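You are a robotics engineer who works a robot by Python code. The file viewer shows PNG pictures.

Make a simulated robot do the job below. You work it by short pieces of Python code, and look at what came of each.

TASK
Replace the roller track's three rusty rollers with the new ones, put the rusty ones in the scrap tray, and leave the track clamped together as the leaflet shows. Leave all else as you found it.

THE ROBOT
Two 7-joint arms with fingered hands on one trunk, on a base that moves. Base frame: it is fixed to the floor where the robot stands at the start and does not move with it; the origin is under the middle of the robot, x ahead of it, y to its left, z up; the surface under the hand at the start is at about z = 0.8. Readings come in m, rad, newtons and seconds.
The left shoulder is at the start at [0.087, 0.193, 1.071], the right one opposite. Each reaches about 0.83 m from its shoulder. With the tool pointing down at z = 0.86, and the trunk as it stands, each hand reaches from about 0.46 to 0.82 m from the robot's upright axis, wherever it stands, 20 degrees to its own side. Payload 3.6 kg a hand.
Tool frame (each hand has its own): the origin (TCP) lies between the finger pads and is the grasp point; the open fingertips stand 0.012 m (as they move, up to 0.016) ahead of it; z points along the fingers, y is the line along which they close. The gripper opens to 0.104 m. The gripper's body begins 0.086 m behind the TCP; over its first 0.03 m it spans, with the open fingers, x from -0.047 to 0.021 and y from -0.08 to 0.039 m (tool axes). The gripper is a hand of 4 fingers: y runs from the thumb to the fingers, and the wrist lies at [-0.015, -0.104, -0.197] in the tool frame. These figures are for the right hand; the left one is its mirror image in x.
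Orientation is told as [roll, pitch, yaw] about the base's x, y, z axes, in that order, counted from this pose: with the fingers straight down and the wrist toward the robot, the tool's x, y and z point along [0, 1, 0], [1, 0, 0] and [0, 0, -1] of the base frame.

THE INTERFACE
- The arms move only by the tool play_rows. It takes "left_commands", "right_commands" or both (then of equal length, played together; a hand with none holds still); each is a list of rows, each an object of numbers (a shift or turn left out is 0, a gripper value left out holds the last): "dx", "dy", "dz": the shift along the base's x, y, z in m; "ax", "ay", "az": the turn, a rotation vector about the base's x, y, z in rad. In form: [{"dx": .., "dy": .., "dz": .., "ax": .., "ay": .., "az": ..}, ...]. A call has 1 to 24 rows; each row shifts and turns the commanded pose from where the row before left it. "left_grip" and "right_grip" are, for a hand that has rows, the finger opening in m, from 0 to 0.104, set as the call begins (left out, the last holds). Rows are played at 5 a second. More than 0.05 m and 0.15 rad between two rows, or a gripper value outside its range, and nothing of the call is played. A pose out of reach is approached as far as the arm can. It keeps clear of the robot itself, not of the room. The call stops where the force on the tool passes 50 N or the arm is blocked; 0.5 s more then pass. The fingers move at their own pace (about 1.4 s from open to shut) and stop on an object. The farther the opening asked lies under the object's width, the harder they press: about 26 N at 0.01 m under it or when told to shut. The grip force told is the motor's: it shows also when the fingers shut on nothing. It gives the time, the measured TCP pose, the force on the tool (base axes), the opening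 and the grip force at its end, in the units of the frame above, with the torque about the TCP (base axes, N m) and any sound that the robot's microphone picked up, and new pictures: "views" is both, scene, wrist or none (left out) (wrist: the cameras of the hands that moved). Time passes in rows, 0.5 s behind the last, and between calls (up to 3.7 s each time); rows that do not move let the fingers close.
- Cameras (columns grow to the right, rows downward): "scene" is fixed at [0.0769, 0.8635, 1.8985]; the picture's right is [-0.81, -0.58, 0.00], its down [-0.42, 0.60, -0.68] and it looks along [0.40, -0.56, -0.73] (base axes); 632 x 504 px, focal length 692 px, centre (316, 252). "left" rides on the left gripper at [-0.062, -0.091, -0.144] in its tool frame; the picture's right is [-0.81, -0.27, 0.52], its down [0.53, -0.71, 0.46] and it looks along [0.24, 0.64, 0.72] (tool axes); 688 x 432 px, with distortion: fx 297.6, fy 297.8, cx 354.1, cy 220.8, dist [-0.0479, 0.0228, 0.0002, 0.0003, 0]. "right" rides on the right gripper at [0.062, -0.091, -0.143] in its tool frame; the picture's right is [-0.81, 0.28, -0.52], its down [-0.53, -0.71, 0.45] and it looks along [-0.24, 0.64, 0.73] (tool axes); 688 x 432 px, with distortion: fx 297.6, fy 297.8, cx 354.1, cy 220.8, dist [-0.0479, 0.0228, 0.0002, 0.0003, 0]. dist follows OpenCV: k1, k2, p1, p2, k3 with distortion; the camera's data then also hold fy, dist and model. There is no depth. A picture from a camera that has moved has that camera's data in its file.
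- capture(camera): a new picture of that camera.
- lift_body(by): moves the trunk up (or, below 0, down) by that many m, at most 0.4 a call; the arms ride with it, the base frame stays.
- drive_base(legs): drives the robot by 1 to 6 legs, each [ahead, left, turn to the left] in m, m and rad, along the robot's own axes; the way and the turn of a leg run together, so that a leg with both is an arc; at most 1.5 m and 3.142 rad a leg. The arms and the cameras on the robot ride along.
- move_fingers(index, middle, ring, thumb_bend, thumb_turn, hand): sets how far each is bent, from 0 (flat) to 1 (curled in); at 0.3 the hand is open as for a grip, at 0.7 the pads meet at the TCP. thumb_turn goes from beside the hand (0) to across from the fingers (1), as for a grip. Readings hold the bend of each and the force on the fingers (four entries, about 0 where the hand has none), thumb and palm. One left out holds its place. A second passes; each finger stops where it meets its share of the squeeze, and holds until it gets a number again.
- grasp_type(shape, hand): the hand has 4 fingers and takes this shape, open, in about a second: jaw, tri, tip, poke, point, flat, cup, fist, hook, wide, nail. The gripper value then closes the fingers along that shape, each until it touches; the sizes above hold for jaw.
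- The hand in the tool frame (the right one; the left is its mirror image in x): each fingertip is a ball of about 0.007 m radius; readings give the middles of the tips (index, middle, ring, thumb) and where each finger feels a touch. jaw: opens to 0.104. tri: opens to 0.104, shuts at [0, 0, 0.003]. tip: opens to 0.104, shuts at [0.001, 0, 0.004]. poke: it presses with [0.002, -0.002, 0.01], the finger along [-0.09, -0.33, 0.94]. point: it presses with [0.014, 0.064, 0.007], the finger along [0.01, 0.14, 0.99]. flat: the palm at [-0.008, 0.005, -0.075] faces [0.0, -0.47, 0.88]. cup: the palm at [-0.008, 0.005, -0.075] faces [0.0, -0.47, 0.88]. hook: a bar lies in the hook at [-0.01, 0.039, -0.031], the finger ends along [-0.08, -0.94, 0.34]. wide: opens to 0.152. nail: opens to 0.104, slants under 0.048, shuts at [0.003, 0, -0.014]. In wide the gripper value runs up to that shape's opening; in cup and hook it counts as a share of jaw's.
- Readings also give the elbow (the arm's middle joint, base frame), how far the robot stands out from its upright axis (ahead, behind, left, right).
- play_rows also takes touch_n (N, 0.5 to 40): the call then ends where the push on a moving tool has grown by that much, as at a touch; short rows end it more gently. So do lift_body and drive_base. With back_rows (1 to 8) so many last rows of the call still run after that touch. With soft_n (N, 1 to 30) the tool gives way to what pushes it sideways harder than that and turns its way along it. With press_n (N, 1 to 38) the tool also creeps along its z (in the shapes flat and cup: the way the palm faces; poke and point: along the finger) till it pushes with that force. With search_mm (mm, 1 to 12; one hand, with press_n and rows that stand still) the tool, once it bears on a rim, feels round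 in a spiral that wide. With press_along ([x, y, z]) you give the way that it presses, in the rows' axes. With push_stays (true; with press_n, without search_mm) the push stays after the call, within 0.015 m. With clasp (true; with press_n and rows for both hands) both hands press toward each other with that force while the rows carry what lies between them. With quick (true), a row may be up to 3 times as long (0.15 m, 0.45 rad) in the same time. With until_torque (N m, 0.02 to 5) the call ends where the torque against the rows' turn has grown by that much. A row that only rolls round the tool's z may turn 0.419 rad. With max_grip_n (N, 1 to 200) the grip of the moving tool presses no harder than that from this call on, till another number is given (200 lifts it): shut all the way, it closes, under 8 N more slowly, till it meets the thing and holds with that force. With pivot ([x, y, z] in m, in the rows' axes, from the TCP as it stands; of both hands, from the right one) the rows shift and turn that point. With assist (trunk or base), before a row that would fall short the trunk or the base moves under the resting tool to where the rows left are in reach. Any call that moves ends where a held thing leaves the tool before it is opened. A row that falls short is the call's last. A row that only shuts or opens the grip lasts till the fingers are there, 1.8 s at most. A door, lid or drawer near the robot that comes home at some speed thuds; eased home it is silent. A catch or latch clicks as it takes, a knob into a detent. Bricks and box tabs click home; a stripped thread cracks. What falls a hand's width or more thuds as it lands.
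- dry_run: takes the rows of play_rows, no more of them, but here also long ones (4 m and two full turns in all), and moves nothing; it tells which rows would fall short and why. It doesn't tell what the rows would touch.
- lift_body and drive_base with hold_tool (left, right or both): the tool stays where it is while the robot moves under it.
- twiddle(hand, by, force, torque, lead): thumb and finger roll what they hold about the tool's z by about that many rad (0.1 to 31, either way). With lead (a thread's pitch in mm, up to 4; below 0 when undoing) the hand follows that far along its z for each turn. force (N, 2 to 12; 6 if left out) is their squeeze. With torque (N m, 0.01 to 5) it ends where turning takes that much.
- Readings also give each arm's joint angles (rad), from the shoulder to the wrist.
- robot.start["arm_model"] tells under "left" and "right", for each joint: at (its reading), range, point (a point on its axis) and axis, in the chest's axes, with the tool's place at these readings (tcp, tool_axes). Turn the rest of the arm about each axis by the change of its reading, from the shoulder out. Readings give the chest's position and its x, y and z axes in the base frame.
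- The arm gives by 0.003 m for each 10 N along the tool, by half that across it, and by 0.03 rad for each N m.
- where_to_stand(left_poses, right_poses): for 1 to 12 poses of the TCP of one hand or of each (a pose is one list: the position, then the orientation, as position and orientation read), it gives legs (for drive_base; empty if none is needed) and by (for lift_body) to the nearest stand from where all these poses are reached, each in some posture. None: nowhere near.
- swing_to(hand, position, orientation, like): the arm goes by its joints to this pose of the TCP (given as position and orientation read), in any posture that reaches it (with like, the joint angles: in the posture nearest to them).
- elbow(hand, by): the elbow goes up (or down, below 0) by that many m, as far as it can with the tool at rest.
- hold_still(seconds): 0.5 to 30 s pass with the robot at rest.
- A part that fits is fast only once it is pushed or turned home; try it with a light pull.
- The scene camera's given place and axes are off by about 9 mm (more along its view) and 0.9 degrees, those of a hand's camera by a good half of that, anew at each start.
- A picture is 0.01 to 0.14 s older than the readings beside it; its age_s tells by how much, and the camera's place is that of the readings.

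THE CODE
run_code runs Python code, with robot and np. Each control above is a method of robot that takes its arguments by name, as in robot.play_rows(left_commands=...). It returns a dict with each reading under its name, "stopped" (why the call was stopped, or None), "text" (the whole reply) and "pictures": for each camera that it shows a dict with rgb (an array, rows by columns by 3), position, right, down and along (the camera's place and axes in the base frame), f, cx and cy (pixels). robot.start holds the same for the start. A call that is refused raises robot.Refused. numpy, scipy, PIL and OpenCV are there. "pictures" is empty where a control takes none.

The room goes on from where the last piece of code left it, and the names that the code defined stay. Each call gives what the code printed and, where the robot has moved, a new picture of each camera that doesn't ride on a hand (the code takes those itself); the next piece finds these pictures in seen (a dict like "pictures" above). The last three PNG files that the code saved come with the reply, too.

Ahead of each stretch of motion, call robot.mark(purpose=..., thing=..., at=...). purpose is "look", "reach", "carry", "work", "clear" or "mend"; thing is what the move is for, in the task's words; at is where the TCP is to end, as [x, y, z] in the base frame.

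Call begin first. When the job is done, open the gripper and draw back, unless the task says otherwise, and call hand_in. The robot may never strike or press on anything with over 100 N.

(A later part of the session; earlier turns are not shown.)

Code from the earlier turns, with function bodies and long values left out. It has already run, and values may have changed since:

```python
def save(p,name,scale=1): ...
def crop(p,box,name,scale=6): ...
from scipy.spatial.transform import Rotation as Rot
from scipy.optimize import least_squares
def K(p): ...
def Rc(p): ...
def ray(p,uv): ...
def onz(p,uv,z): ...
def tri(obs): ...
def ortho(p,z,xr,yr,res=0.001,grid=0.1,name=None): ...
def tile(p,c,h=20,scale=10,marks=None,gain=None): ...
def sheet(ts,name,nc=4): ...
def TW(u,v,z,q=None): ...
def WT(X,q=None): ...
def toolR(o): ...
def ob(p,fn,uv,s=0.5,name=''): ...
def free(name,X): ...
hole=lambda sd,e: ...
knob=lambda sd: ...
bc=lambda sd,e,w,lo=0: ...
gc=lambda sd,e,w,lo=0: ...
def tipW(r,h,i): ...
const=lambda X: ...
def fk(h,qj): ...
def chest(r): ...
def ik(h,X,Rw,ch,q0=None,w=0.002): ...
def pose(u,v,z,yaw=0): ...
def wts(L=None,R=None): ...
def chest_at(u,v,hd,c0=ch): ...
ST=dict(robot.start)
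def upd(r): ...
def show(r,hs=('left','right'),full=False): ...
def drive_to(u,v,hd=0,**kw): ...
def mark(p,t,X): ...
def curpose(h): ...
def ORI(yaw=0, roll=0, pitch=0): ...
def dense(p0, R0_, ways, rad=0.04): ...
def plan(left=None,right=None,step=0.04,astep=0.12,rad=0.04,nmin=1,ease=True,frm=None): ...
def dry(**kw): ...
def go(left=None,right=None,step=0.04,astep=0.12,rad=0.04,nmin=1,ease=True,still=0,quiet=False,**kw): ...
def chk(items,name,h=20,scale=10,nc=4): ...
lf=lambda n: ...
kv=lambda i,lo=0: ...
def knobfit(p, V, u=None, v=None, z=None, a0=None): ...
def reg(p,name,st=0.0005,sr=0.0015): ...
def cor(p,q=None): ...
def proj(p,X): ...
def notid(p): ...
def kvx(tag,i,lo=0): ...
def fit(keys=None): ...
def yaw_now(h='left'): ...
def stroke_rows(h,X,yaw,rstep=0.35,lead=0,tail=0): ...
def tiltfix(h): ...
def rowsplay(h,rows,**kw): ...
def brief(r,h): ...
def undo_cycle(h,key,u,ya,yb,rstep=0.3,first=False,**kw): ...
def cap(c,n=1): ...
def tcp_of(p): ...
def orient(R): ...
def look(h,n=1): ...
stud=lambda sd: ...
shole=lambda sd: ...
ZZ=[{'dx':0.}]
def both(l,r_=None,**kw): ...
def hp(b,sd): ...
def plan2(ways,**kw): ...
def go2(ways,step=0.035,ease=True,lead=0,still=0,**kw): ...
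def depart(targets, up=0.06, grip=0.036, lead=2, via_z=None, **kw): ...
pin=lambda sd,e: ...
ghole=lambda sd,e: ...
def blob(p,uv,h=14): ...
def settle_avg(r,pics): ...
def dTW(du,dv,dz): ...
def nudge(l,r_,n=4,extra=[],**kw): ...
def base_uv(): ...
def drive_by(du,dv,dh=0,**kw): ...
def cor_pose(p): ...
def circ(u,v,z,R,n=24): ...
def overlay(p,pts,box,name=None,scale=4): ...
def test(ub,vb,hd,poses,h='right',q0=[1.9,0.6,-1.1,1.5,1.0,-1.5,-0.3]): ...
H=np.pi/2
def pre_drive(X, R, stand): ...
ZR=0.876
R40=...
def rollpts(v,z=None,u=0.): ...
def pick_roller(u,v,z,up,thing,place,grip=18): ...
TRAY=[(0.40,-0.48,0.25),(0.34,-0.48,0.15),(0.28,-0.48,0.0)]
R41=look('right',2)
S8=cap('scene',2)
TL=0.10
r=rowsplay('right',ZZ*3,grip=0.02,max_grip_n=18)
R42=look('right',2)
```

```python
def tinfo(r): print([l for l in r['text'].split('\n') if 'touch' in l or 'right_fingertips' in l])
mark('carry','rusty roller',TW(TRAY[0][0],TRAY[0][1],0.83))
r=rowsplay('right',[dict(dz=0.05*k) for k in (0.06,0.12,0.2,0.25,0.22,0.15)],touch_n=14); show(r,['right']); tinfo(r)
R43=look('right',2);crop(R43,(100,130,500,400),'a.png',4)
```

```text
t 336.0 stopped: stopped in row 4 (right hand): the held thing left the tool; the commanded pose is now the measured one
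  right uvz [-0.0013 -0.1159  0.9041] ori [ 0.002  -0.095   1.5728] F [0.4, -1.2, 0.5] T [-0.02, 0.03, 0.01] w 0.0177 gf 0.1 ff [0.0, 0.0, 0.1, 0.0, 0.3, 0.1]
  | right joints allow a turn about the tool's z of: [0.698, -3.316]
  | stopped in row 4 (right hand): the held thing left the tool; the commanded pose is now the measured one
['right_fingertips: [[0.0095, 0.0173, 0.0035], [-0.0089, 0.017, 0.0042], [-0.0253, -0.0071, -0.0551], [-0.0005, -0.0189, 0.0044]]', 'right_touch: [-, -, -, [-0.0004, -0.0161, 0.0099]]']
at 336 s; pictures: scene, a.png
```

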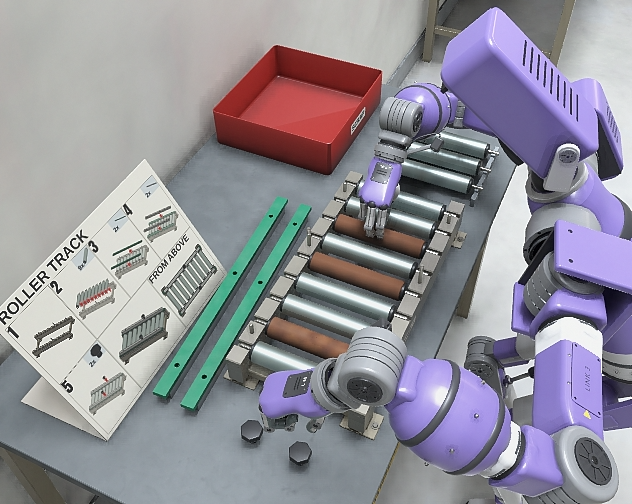

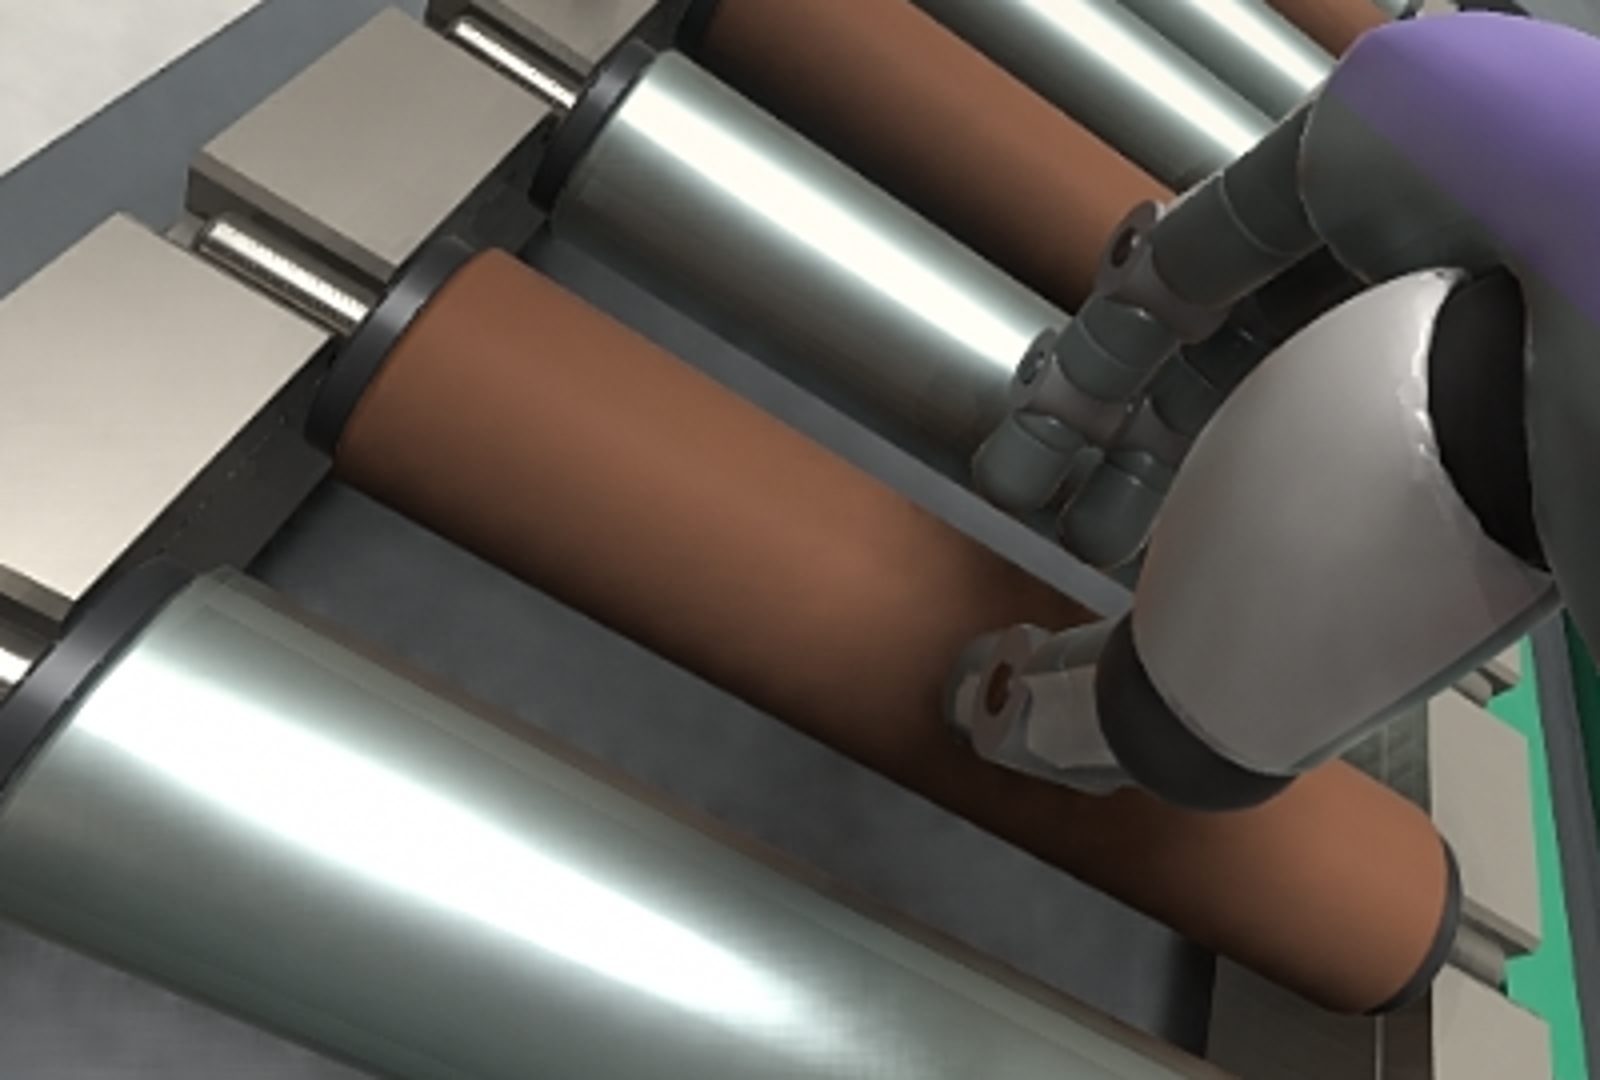

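```python
mark('mend','rusty roller',TW(0,-0.12,0.877))
r=go(right=[(TW(0,-0.12,0.922),ORI(H))],step=0.02,right_grip=0.044)
r=upd(robot.grasp_type(shape='tip',hand='right'))
r=rowsplay('right',ZZ*2,grip=0.043); show(r,['right']); tinfo(r)
R44=look('right');settle_avg(r,[R44]);print(WT(ST['right_position']))
r=go(right=[(TW(0,-0.1197,0.877),ORI(H))],step=0.008,touch_n=6); tinfo(r)
R45=look('right',2);crop(R45,(100,130,500,400),'a.png',4)
```

```text
t 337.3 stopped: None
  right uvz [-0.0009 -0.1202  0.9217] ori [-0.003  -0.003   1.5708] F [0.2, -0.6, -0.3] T [-0.02, 0.0, 0.02] w 0.0427 gf 0.0 ff [0.0, 0.1, 0.0, 0.1, 0.1, 0.0]
  | right joints allow a turn about the tool's z of: [2.967, -3.142]
t 340.1 stopped: None
  right uvz [-0.0007 -0.1202  0.9216] ori [-0.005  -0.001   1.5708] F [0.2, 0.0, 0.0] T [-0.01, 0.03, -0.02] w 0.0434 gf 0.1 ff [0.0, 0.0, 0.0, 0.1, 0.0, 0.1]
  | right joints allow a turn about the tool's z of: [2.967, -3.142]
['right_fingertips: [[0.0001, 0.0294, 0.004], [-0.0083, -0.004, -0.0478], [-0.0253, -0.0071, -0.0551], [0.0004, -0.0294, 0.0029]]']
[-0.0005 -0.1202  0.9221]
t 342.6 stopped: None
  right uvz [-0.0008 -0.1211  0.876 ] ori [0.006  0.002  1.5708] F [0.1, -0.3, 0.2] T [-0.01, 0.0, 0.02] w 0.0439 gf 0.2 ff [0.5, 0.0, 0.1, 0.0, 0.1, 0.0]
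  | right joints allow a turn about the tool's z of: [3.142, -3.316]
['right_fingertips: [[0.0001, 0.0294, 0.004], [-0.0083, -0.004, -0.0478], [-0.0253, -0.0071, -0.0551], [0.0004, -0.0294, 0.0029]]', 'right_touch: [[0.0011, 0.0422, -0.0103], -, -, -]']
at 343 s; pictures: scene, a.png
```

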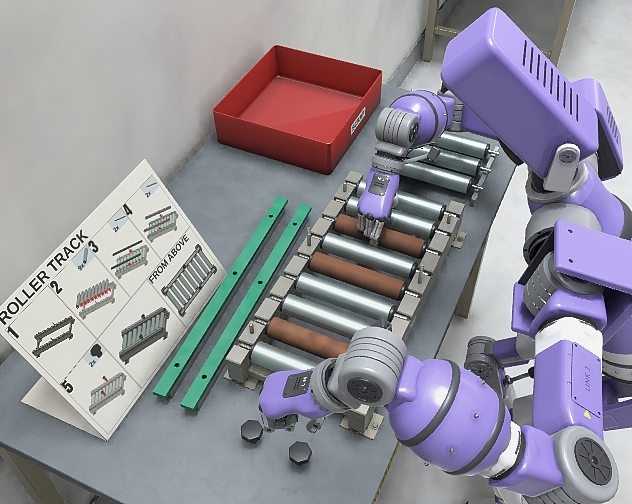

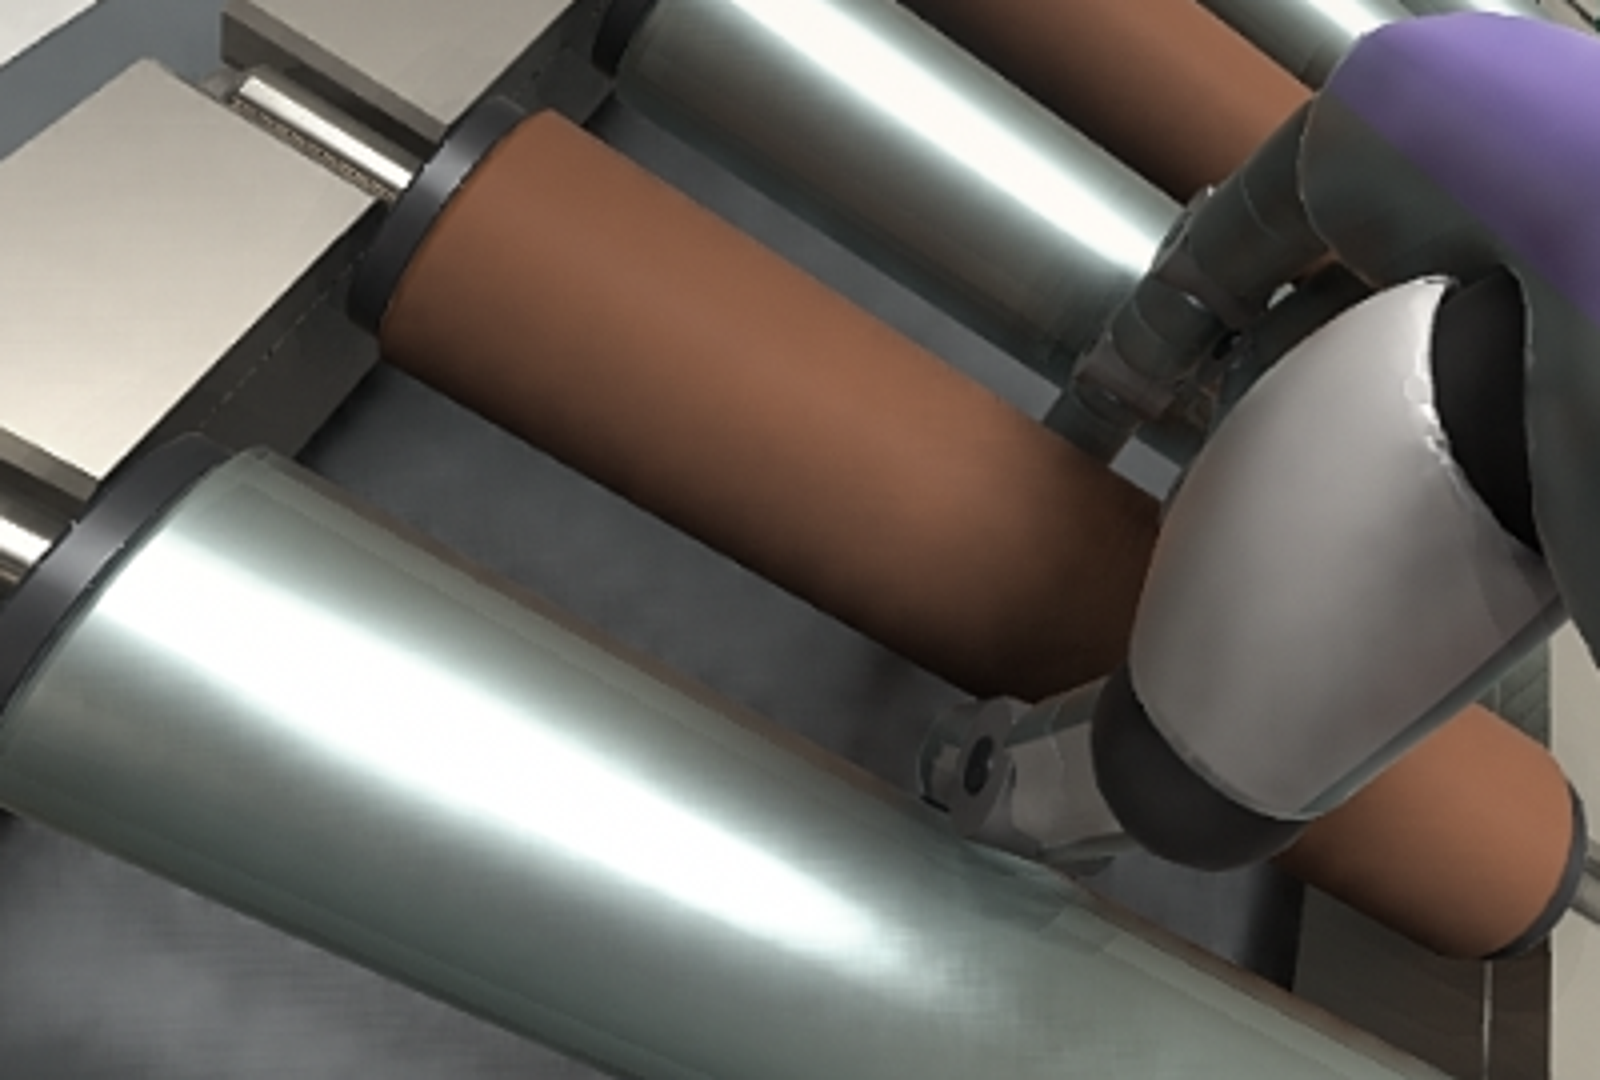

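```python
r=rowsplay('right',ZZ*3,grip=0.02,max_grip_n=26); show(r,['right']); tinfo(r)
R46=look('right',2)
mark('carry','rusty roller',TW(TRAY[0][0],TRAY[0][1],0.822))
r=rowsplay('right',[dict(dz=0.002)]*4+ZZ*3,touch_n=25); show(r,['right']); tinfo(r); print(r.get('right_mean force'))
R47=look('right',2);crop(R46,(100,130,520,400),'a.png',3);crop(R47,(100,130,520,400),'b.png',3)
```

```text
t 344.1 stopped: None
  right uvz [-0.0022 -0.12    0.8757] ori [0.006  0.002  1.5768] F [-2.3, 0.9, 0.2] T [0.01, 0.03, 0.15] w 0.0333 gf 25.7 ff [24.0, 0.1, 0.0, 0.2, 23.1, 0.0]
  | right joints allow a turn about the tool's z of: [3.142, -3.316]
['right_fingertips: [[0.0037, 0.0231, 0.0042], [-0.0092, -0.003, -0.0564], [-0.0252, -0.006, -0.0643], [-0.0019, -0.0242, 0.0032]]', 'right_touch: [[0.0038, 0.0198, 0.0035], -, -, [-0.0021, -0.0192, 0.0012]]']
t 345.6 stopped: None
  right uvz [-0.0001 -0.1206  0.8837] ori [0.004  0.003  1.5798] F [-1.4, 1.3, -3.3] T [-0.01, 0.01, 0.28] w 0.0334 gf 26.7 ff [25.0, 0.0, 0.0, 0.0, 22.2, 0.1]
  | right joints allow a turn about the tool's z of: [2.618, -3.316]
['right_fingertips: [[0.0038, 0.0248, 0.004], [-0.0086, -0.0027, -0.0592], [-0.0246, -0.0026, -0.0657], [0.0015, -0.0238, 0.0035]]', 'right_touch: [[0.0044, 0.0195, 0.0031], -, -, [0.0011, -0.0189, 0.0021]]']
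[-1.92, 1.46, -3.66]
at 346 s; pictures: scene, a.png, b.png
```

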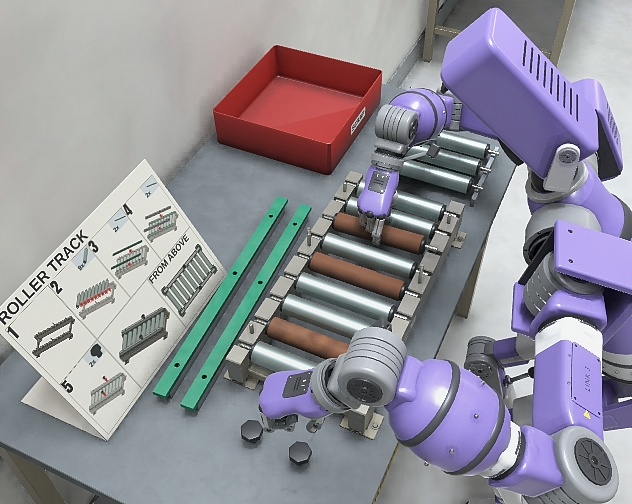

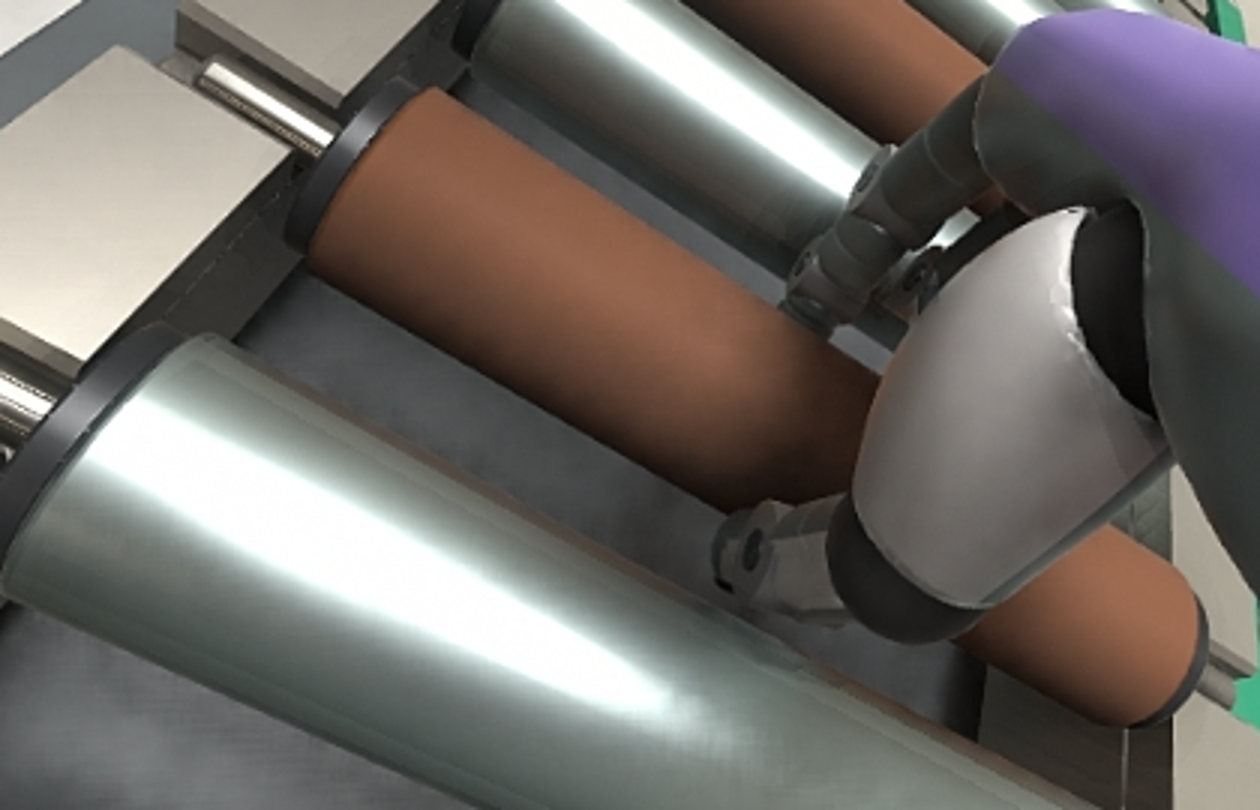

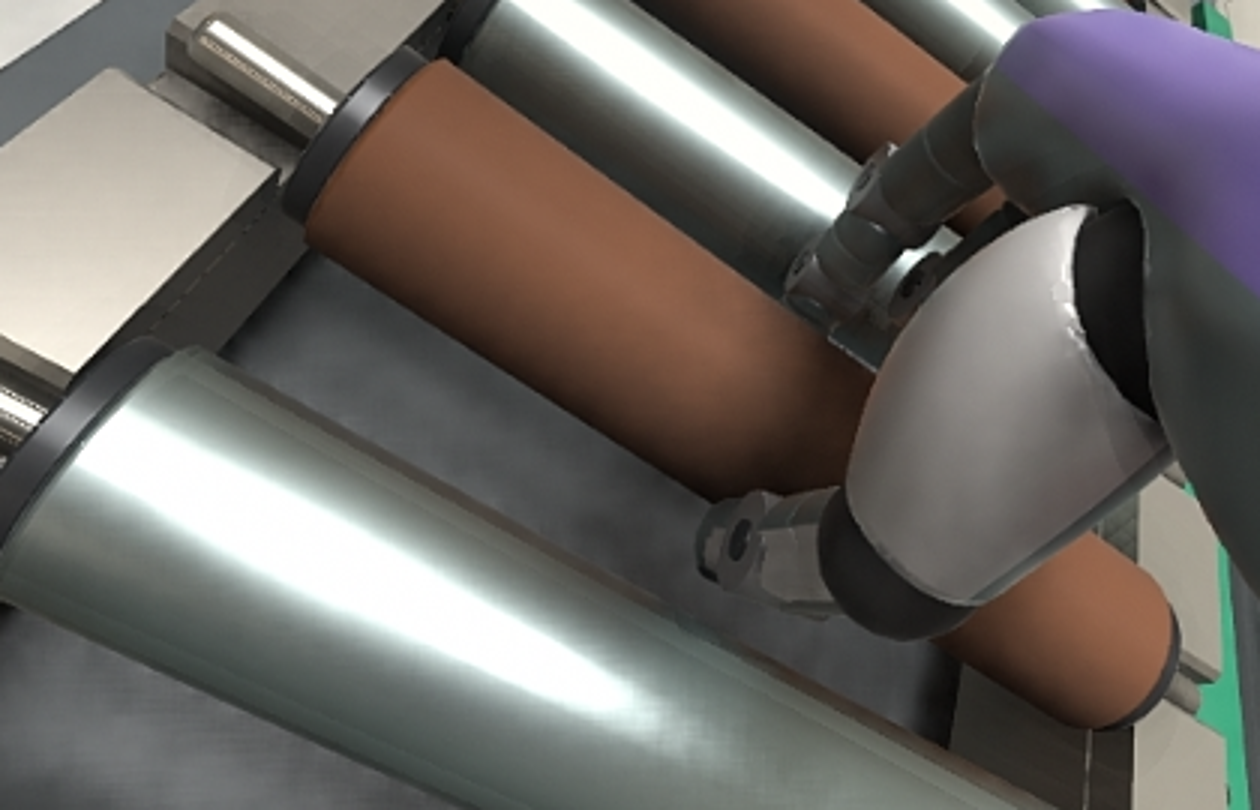

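```python
r=rowsplay('right',ZZ*3,grip=0.02,max_grip_n=14); show(r,['right']); tinfo(r); print(r.get('right_mean force'))
R48=look('right',2)
r=rowsplay('right',[dict(dz=0.003)]*4+ZZ*2,touch_n=10); show(r,['right']); tinfo(r); print(r.get('right_mean force'))
R49=look('right',2);crop(R48,(100,130,520,400),'a.png',3);crop(R49,(100,100,520,400),'b.png',3)
```

```text
t 346.7 stopped: None
  right uvz [-0.0002 -0.1206  0.8839] ori [0.004  0.003  1.5798] F [-2.1, 1.4, -2.1] T [0.01, 0.02, 0.3] w 0.0325 gf 14.4 ff [15.1, 0.0, 0.0, 0.0, 13.0, 0.0]
  | right joints allow a turn about the tool's z of: [2.618, -3.316]
['right_fingertips: [[-0.0013, 0.0241, 0.0041], [-0.0086, -0.0027, -0.0592], [-0.0246, -0.0026, -0.0657], [0.0041, -0.0227, 0.0026]]', 'right_touch: [[-0.0002, 0.0195, 0.003], -, -, [0.0038, -0.0178, 0.0016]]']
[-1.98, 1.78, -3.2]
t 348.2 stopped: None
  right uvz [-0.0006 -0.1195  0.8964] ori [0.004  0.003  1.5738] F [-0.7, 0.6, -3.6] T [0.0, 0.02, 0.06] w 0.033 gf 14.0 ff [12.3, 0.1, 0.0, 0.0, 11.7, 0.0]
  | right joints allow a turn about the tool's z of: [2.618, -3.316]
['right_fingertips: [[0.0006, 0.025, 0.0045], [-0.0086, -0.0027, -0.0592], [-0.0246, -0.0026, -0.0657], [0.0021, -0.024, 0.0031]]', 'right_touch: [[-0.0004, 0.02, 0.0025], -, -, [0.0034, -0.0192, 0.0022]]']
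[0.06, 1.03, -3.17]
at 348 s; pictures: scene, a.png, b.png
```

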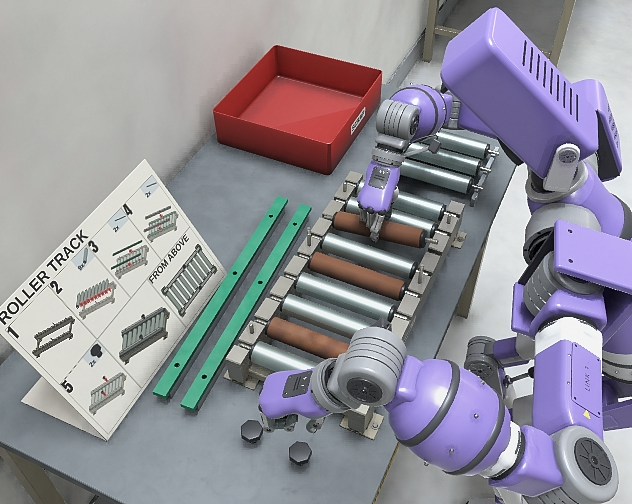

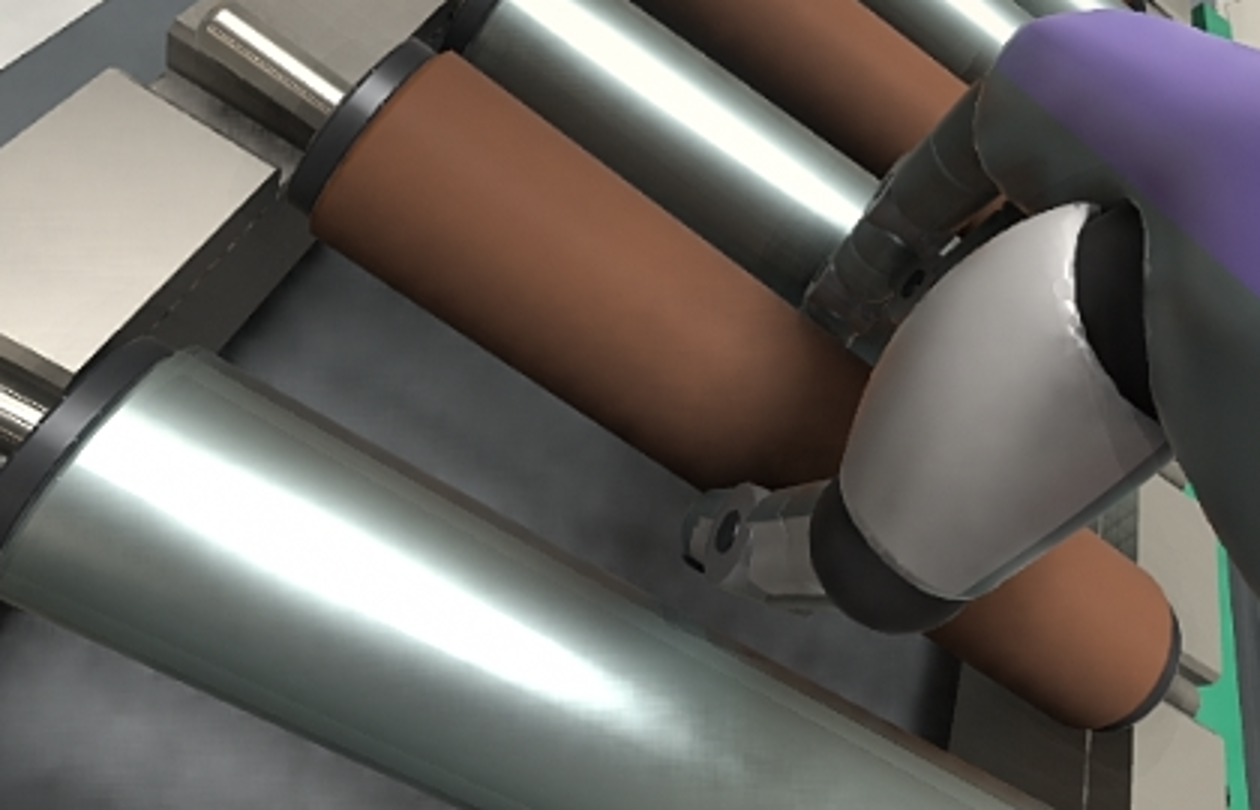

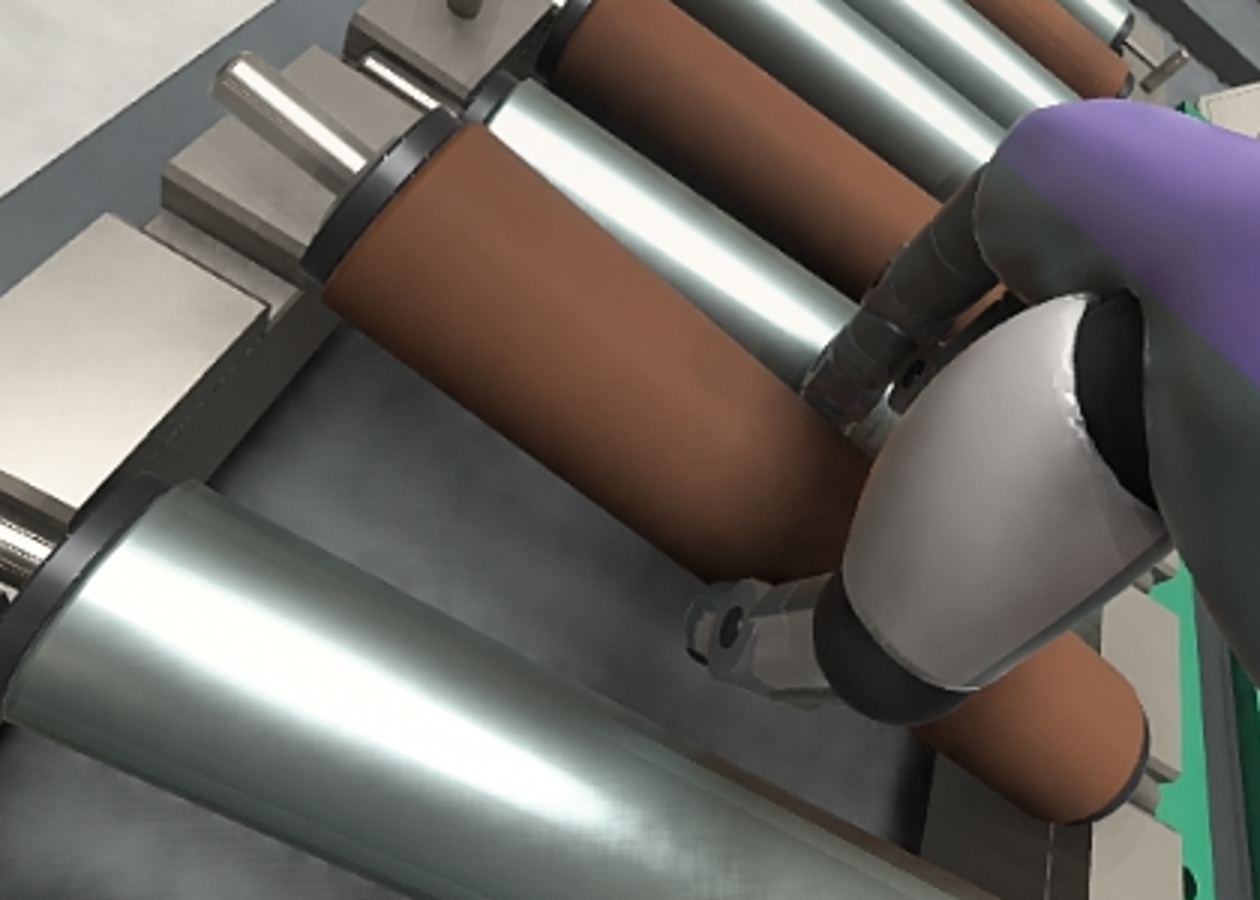

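```python
r=rowsplay('right',[dTW(0,0.001,0)]*2+[dict(dz=0.003)]*4+ZZ*2,touch_n=8); show(r,['right']); tinfo(r); print(r.get('right_mean force'))
R50=look('right',2);crop(R49,(100,80,520,400),'a.png',3);crop(R50,(100,80,520,400),'b.png',3)
```

```text
t 350.2 stopped: None
  right uvz [ 0.0014 -0.1169  0.9089] ori [0.005  0.004  1.5708] F [0.3, 0.6, -3.5] T [-0.02, 0.03, 0.01] w 0.0327 gf 13.6 ff [12.7, 0.0, 0.0, 0.1, 12.8, 0.0]
  | right joints allow a turn about the tool's z of: [2.618, -3.142]
['right_fingertips: [[-0.0014, 0.0236, 0.0037], [-0.0086, -0.0027, -0.0592], [-0.0246, -0.0026, -0.0657], [0.0004, -0.0248, 0.0035]]', 'right_touch: [[-0.0008, 0.0199, 0.0025], -, -, [-0.0006, -0.0192, 0.0021]]']
[0.32, -0.14, -3.33]
at 350 s; pictures: scene, a.png, b.png
```

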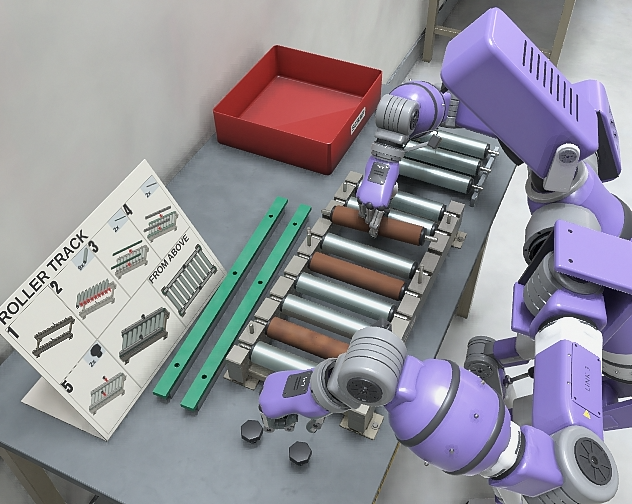

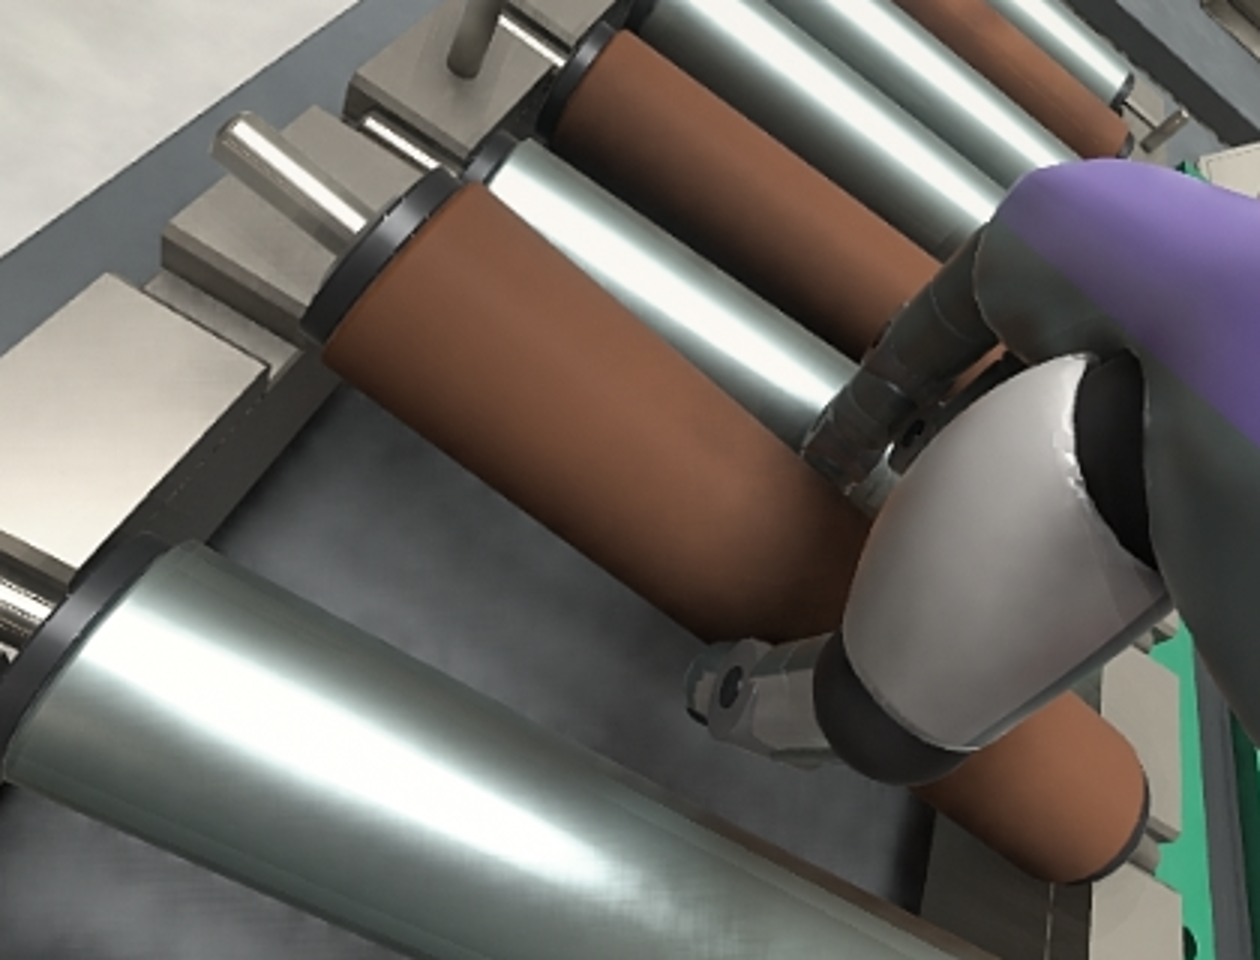

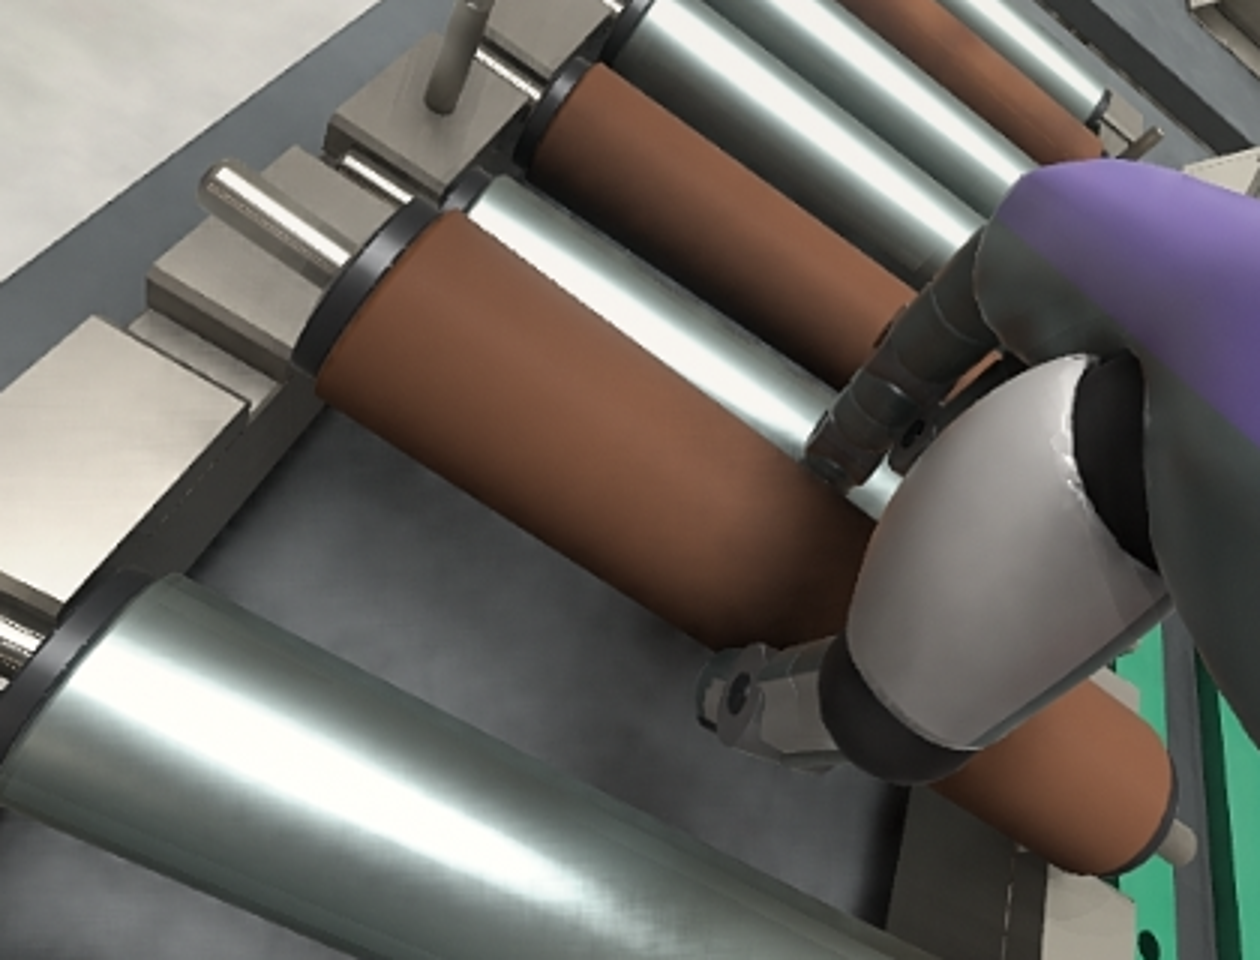

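```python
def rollfit(p,ends,sil,x0=None):
    # ends: [(s,uv)] centre of the axle's end, s=+1 near (tool +x); sil: [(R,uv)] outline points. Result in the tool frame
    pc=cor(notid(p)); X,R=tcp_of(p)
    def geo(x): return X+R@x[:3],R@np.array([np.cos(x[3])*np.cos(x[4]),np.sin(x[3])*np.cos(x[4]),np.sin(x[4])])
    def res(x):
        c,a=geo(x); r=[]
        for s,uv in ends: r+=list((proj(pc,c+s*0.1255*a)-uv)*0.0006)
        for Rr,uv in sil:
            o,v=ray(pc,uv); n=np.cross(v,a); r.append(abs((o-c)@n)/np.linalg.norm(n)-Rr)
        return np.r_[r,0.1*x[1],0.02*x[2]]
    s=least_squares(res,np.zeros(5) if x0 is None else x0,x_scale=[1,1,1,10,10]); c,a=geo(s.x)
    print('tool c',s.x[:3],'yaw,pitch',s.x[3:],'res mm',np.round(np.abs(s.fun).max()*1000,2),'| near',WT(c+0.118*a),'far',WT(c-0.118*a))
    return s.x,c,a
c3=lambda x,y,o=(100,80),k=3:(o[0]+x/k,o[1]+y/k)
_=rollfit(R50,[(1,c3(213,181)),(-1,c3(1182,845))],[(0.02,c3(470,213)),(0.02,c3(318,395)),(0.02,c3(700,643)),(0.02,c3(800,455)),(0.02,c3(1050,860)),(0.02,c3(1130,712))])
_=rollfit(R46,[(1,c3(200,75,(100,130))),(-1,c3(1222,692,(100,130)))],[(0.02,c3(*a,(100,130))) for a in [(440,90),(310,268),(720,510),(780,305),(1080,714),(1160,555)]])
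```

```text
tool c [-0.0039  0.0002 -0.0013] yaw,pitch [-0.0026 -0.0938] res mm 1.02 | near [-0.1123 -0.1178  0.9208] far [ 0.1225 -0.1174  0.8972]
tool c [-0.0005  0.001   0.0011] yaw,pitch [0.0199 0.0322] res mm 0.61 | near [-0.1193 -0.1186  0.8712] far [ 0.1166 -0.122   0.8766]
at 350 s; pictures: none, as the robot has not moved
```

```python
def ty(a): return Rot.from_rotvec([0,a,0]).as_matrix()
def level(R,pitch):
    # turn the hand about its closing line so that the roller lies level
    a=np.array([np.cos(pitch),0,np.sin(pitch)]); c=[R@ty(s*pitch) for s in (1,-1)]
    return min(c,key=lambda M:abs((M@a)[2]))
TRAY=[(0.405,-0.48,0.12),(0.342,-0.48,0.05),(0.279,-0.48,0.0)]
def tray_ways(i,pitch):
    u,v,t=TRAY[i]; p,R=curpose('right'); Rt=level(ORI(0,pitch=-t),pitch)
    return [(np.r_[p[:2],0.975],None,0.04),(TW(u,v,0.975),Rt,0.05),(TW(u,v,0.84),None)]
ws=tray_ways(0,-0.094); rows=dry(right=ws,step=0.035,astep=0.11)
mark('carry','rusty roller',TW(TRAY[0][0],TRAY[0][1],0.823))
if len(rows['right_commands'])<=24 and 'every row' in robot.dry_run(**rows)['text']:
    r=upd(robot.play_rows(**rows)); show(r,['right']); tinfo(r)
    R51=look('right',2); save(R51,'a.png',2)
```

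```text
23 rows: every row is in reach
t 355.2 stopped: None
  right uvz [ 0.4057 -0.4806  0.8416] ori [-0.096  -0.12   -0.0022] F [-0.6, -0.6, -3.6] T [0.05, 0.0, 0.02] w 0.0322 gf 13.5 ff [12.3, 0.1, 0.0, 0.0, 12.5, 0.0]
  | right joints allow a turn about the tool's z of: [0.873, -0.175]
['right_fingertips: [[-0.001, 0.0231, 0.0045], [-0.0086, -0.0027, -0.0592], [-0.0246, -0.0026, -0.0657], [-0.0007, -0.0234, 0.0024]]', 'right_touch: [[-0.0011, 0.0199, 0.0034], -, -, [-0.0009, -0.0196, 0.0022]]']
at 355 s; pictures: scene, a.png
```

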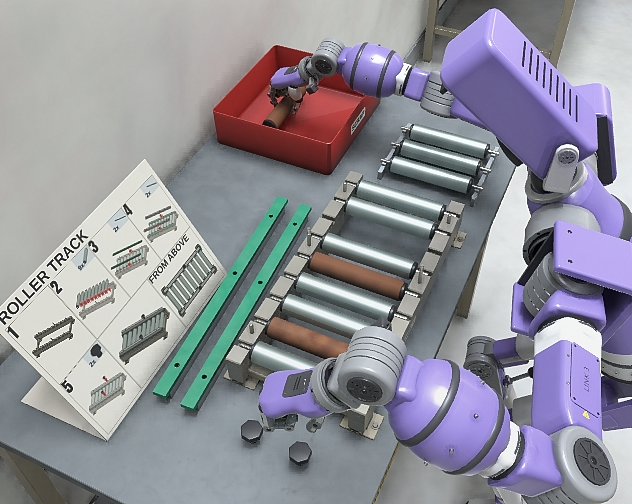

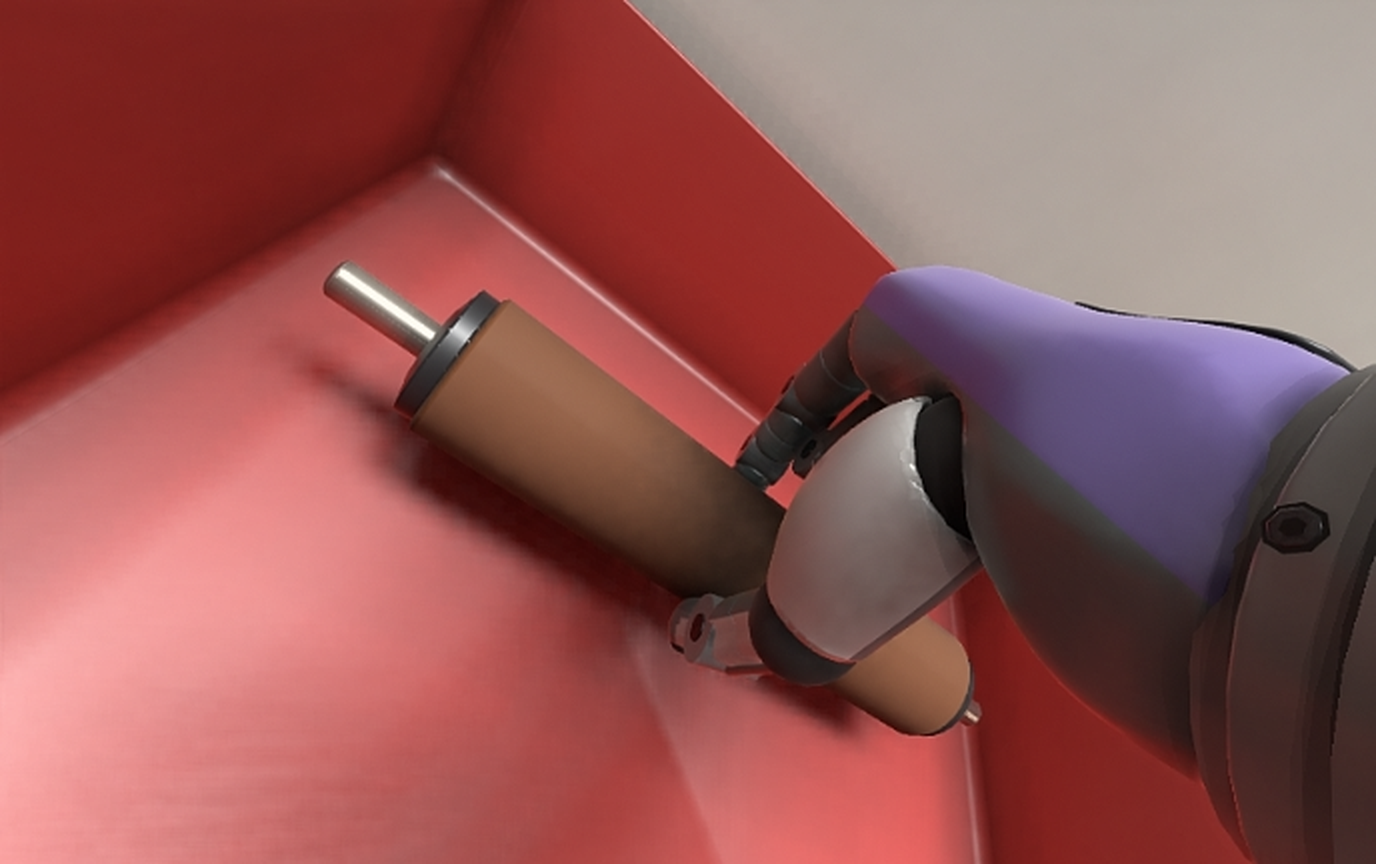

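```python
RACK=[(-0.021,-0.3975),(-0.020,-0.469),(-0.020,-0.540)]; ZK=0.833
def tray_drop():
    r=rowsplay('right',[dict(dz=-0.005)]*2+[dict(dz=-0.0025)]*7,touch_n=3.5); brief(r,'right'); return r
def to_rack(i):
    mark('reach','new roller',TW(*RACK[i],ZK))
    p,R=curpose('right')
    rows=plan(right=[(np.r_[p[:2],0.955],None,0.03),(TW(RACK[i][0]+0.03,RACK[i][1],0.955),ORI(H),0.05),(TW(*RACK[i],0.885),None)],step=0.045,astep=0.135)
    rows['right_commands']=ZZ*2+rows['right_commands']+ZZ
    d=robot.dry_run(**rows)['text']; assert 'every row' in d,d
    r=upd(robot.play_rows(**rows,right_grip=0.046)); show(r,['right']); p=look('right',2); settle_avg(r,[p]); return p
r=tray_drop()
assert r['stopped'] and r['right_position'][2]<0.83
R52=to_rack(0)
overlay(R52,np.concatenate([rollpts(v,ZK,u) for u,v in RACK]),(0,100,560,432),'a.png',3)
```

```text
t 357.3 stopped in row 8 (right hand): the force on the tool changed by as much as was asked; the commanded pose now lies on the row's line, as far along as the tool got [ 0.4056 -0.4807  0.8234] [-0.099  -0.119   0.0008] F [-0.2, -0.7, -2.1] None T [0.0, -0.01, -0.02] w 0.0324 gf 14.1 []
t 362.6 stopped: None
  right uvz [-0.0224 -0.3988  0.8842] ori [-0.001   0.002   1.5668] F [0.2, -0.2, 0.1] T [-0.01, -0.02, 0.0] w 0.0458 gf 0.0 ff [0.1, 0.1, 0.1, 0.0, 0.0, 0.1]
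  | right joints allow a turn about the tool's z of: [0.873, -2.793]
at 363 s; pictures: scene, a.png
```

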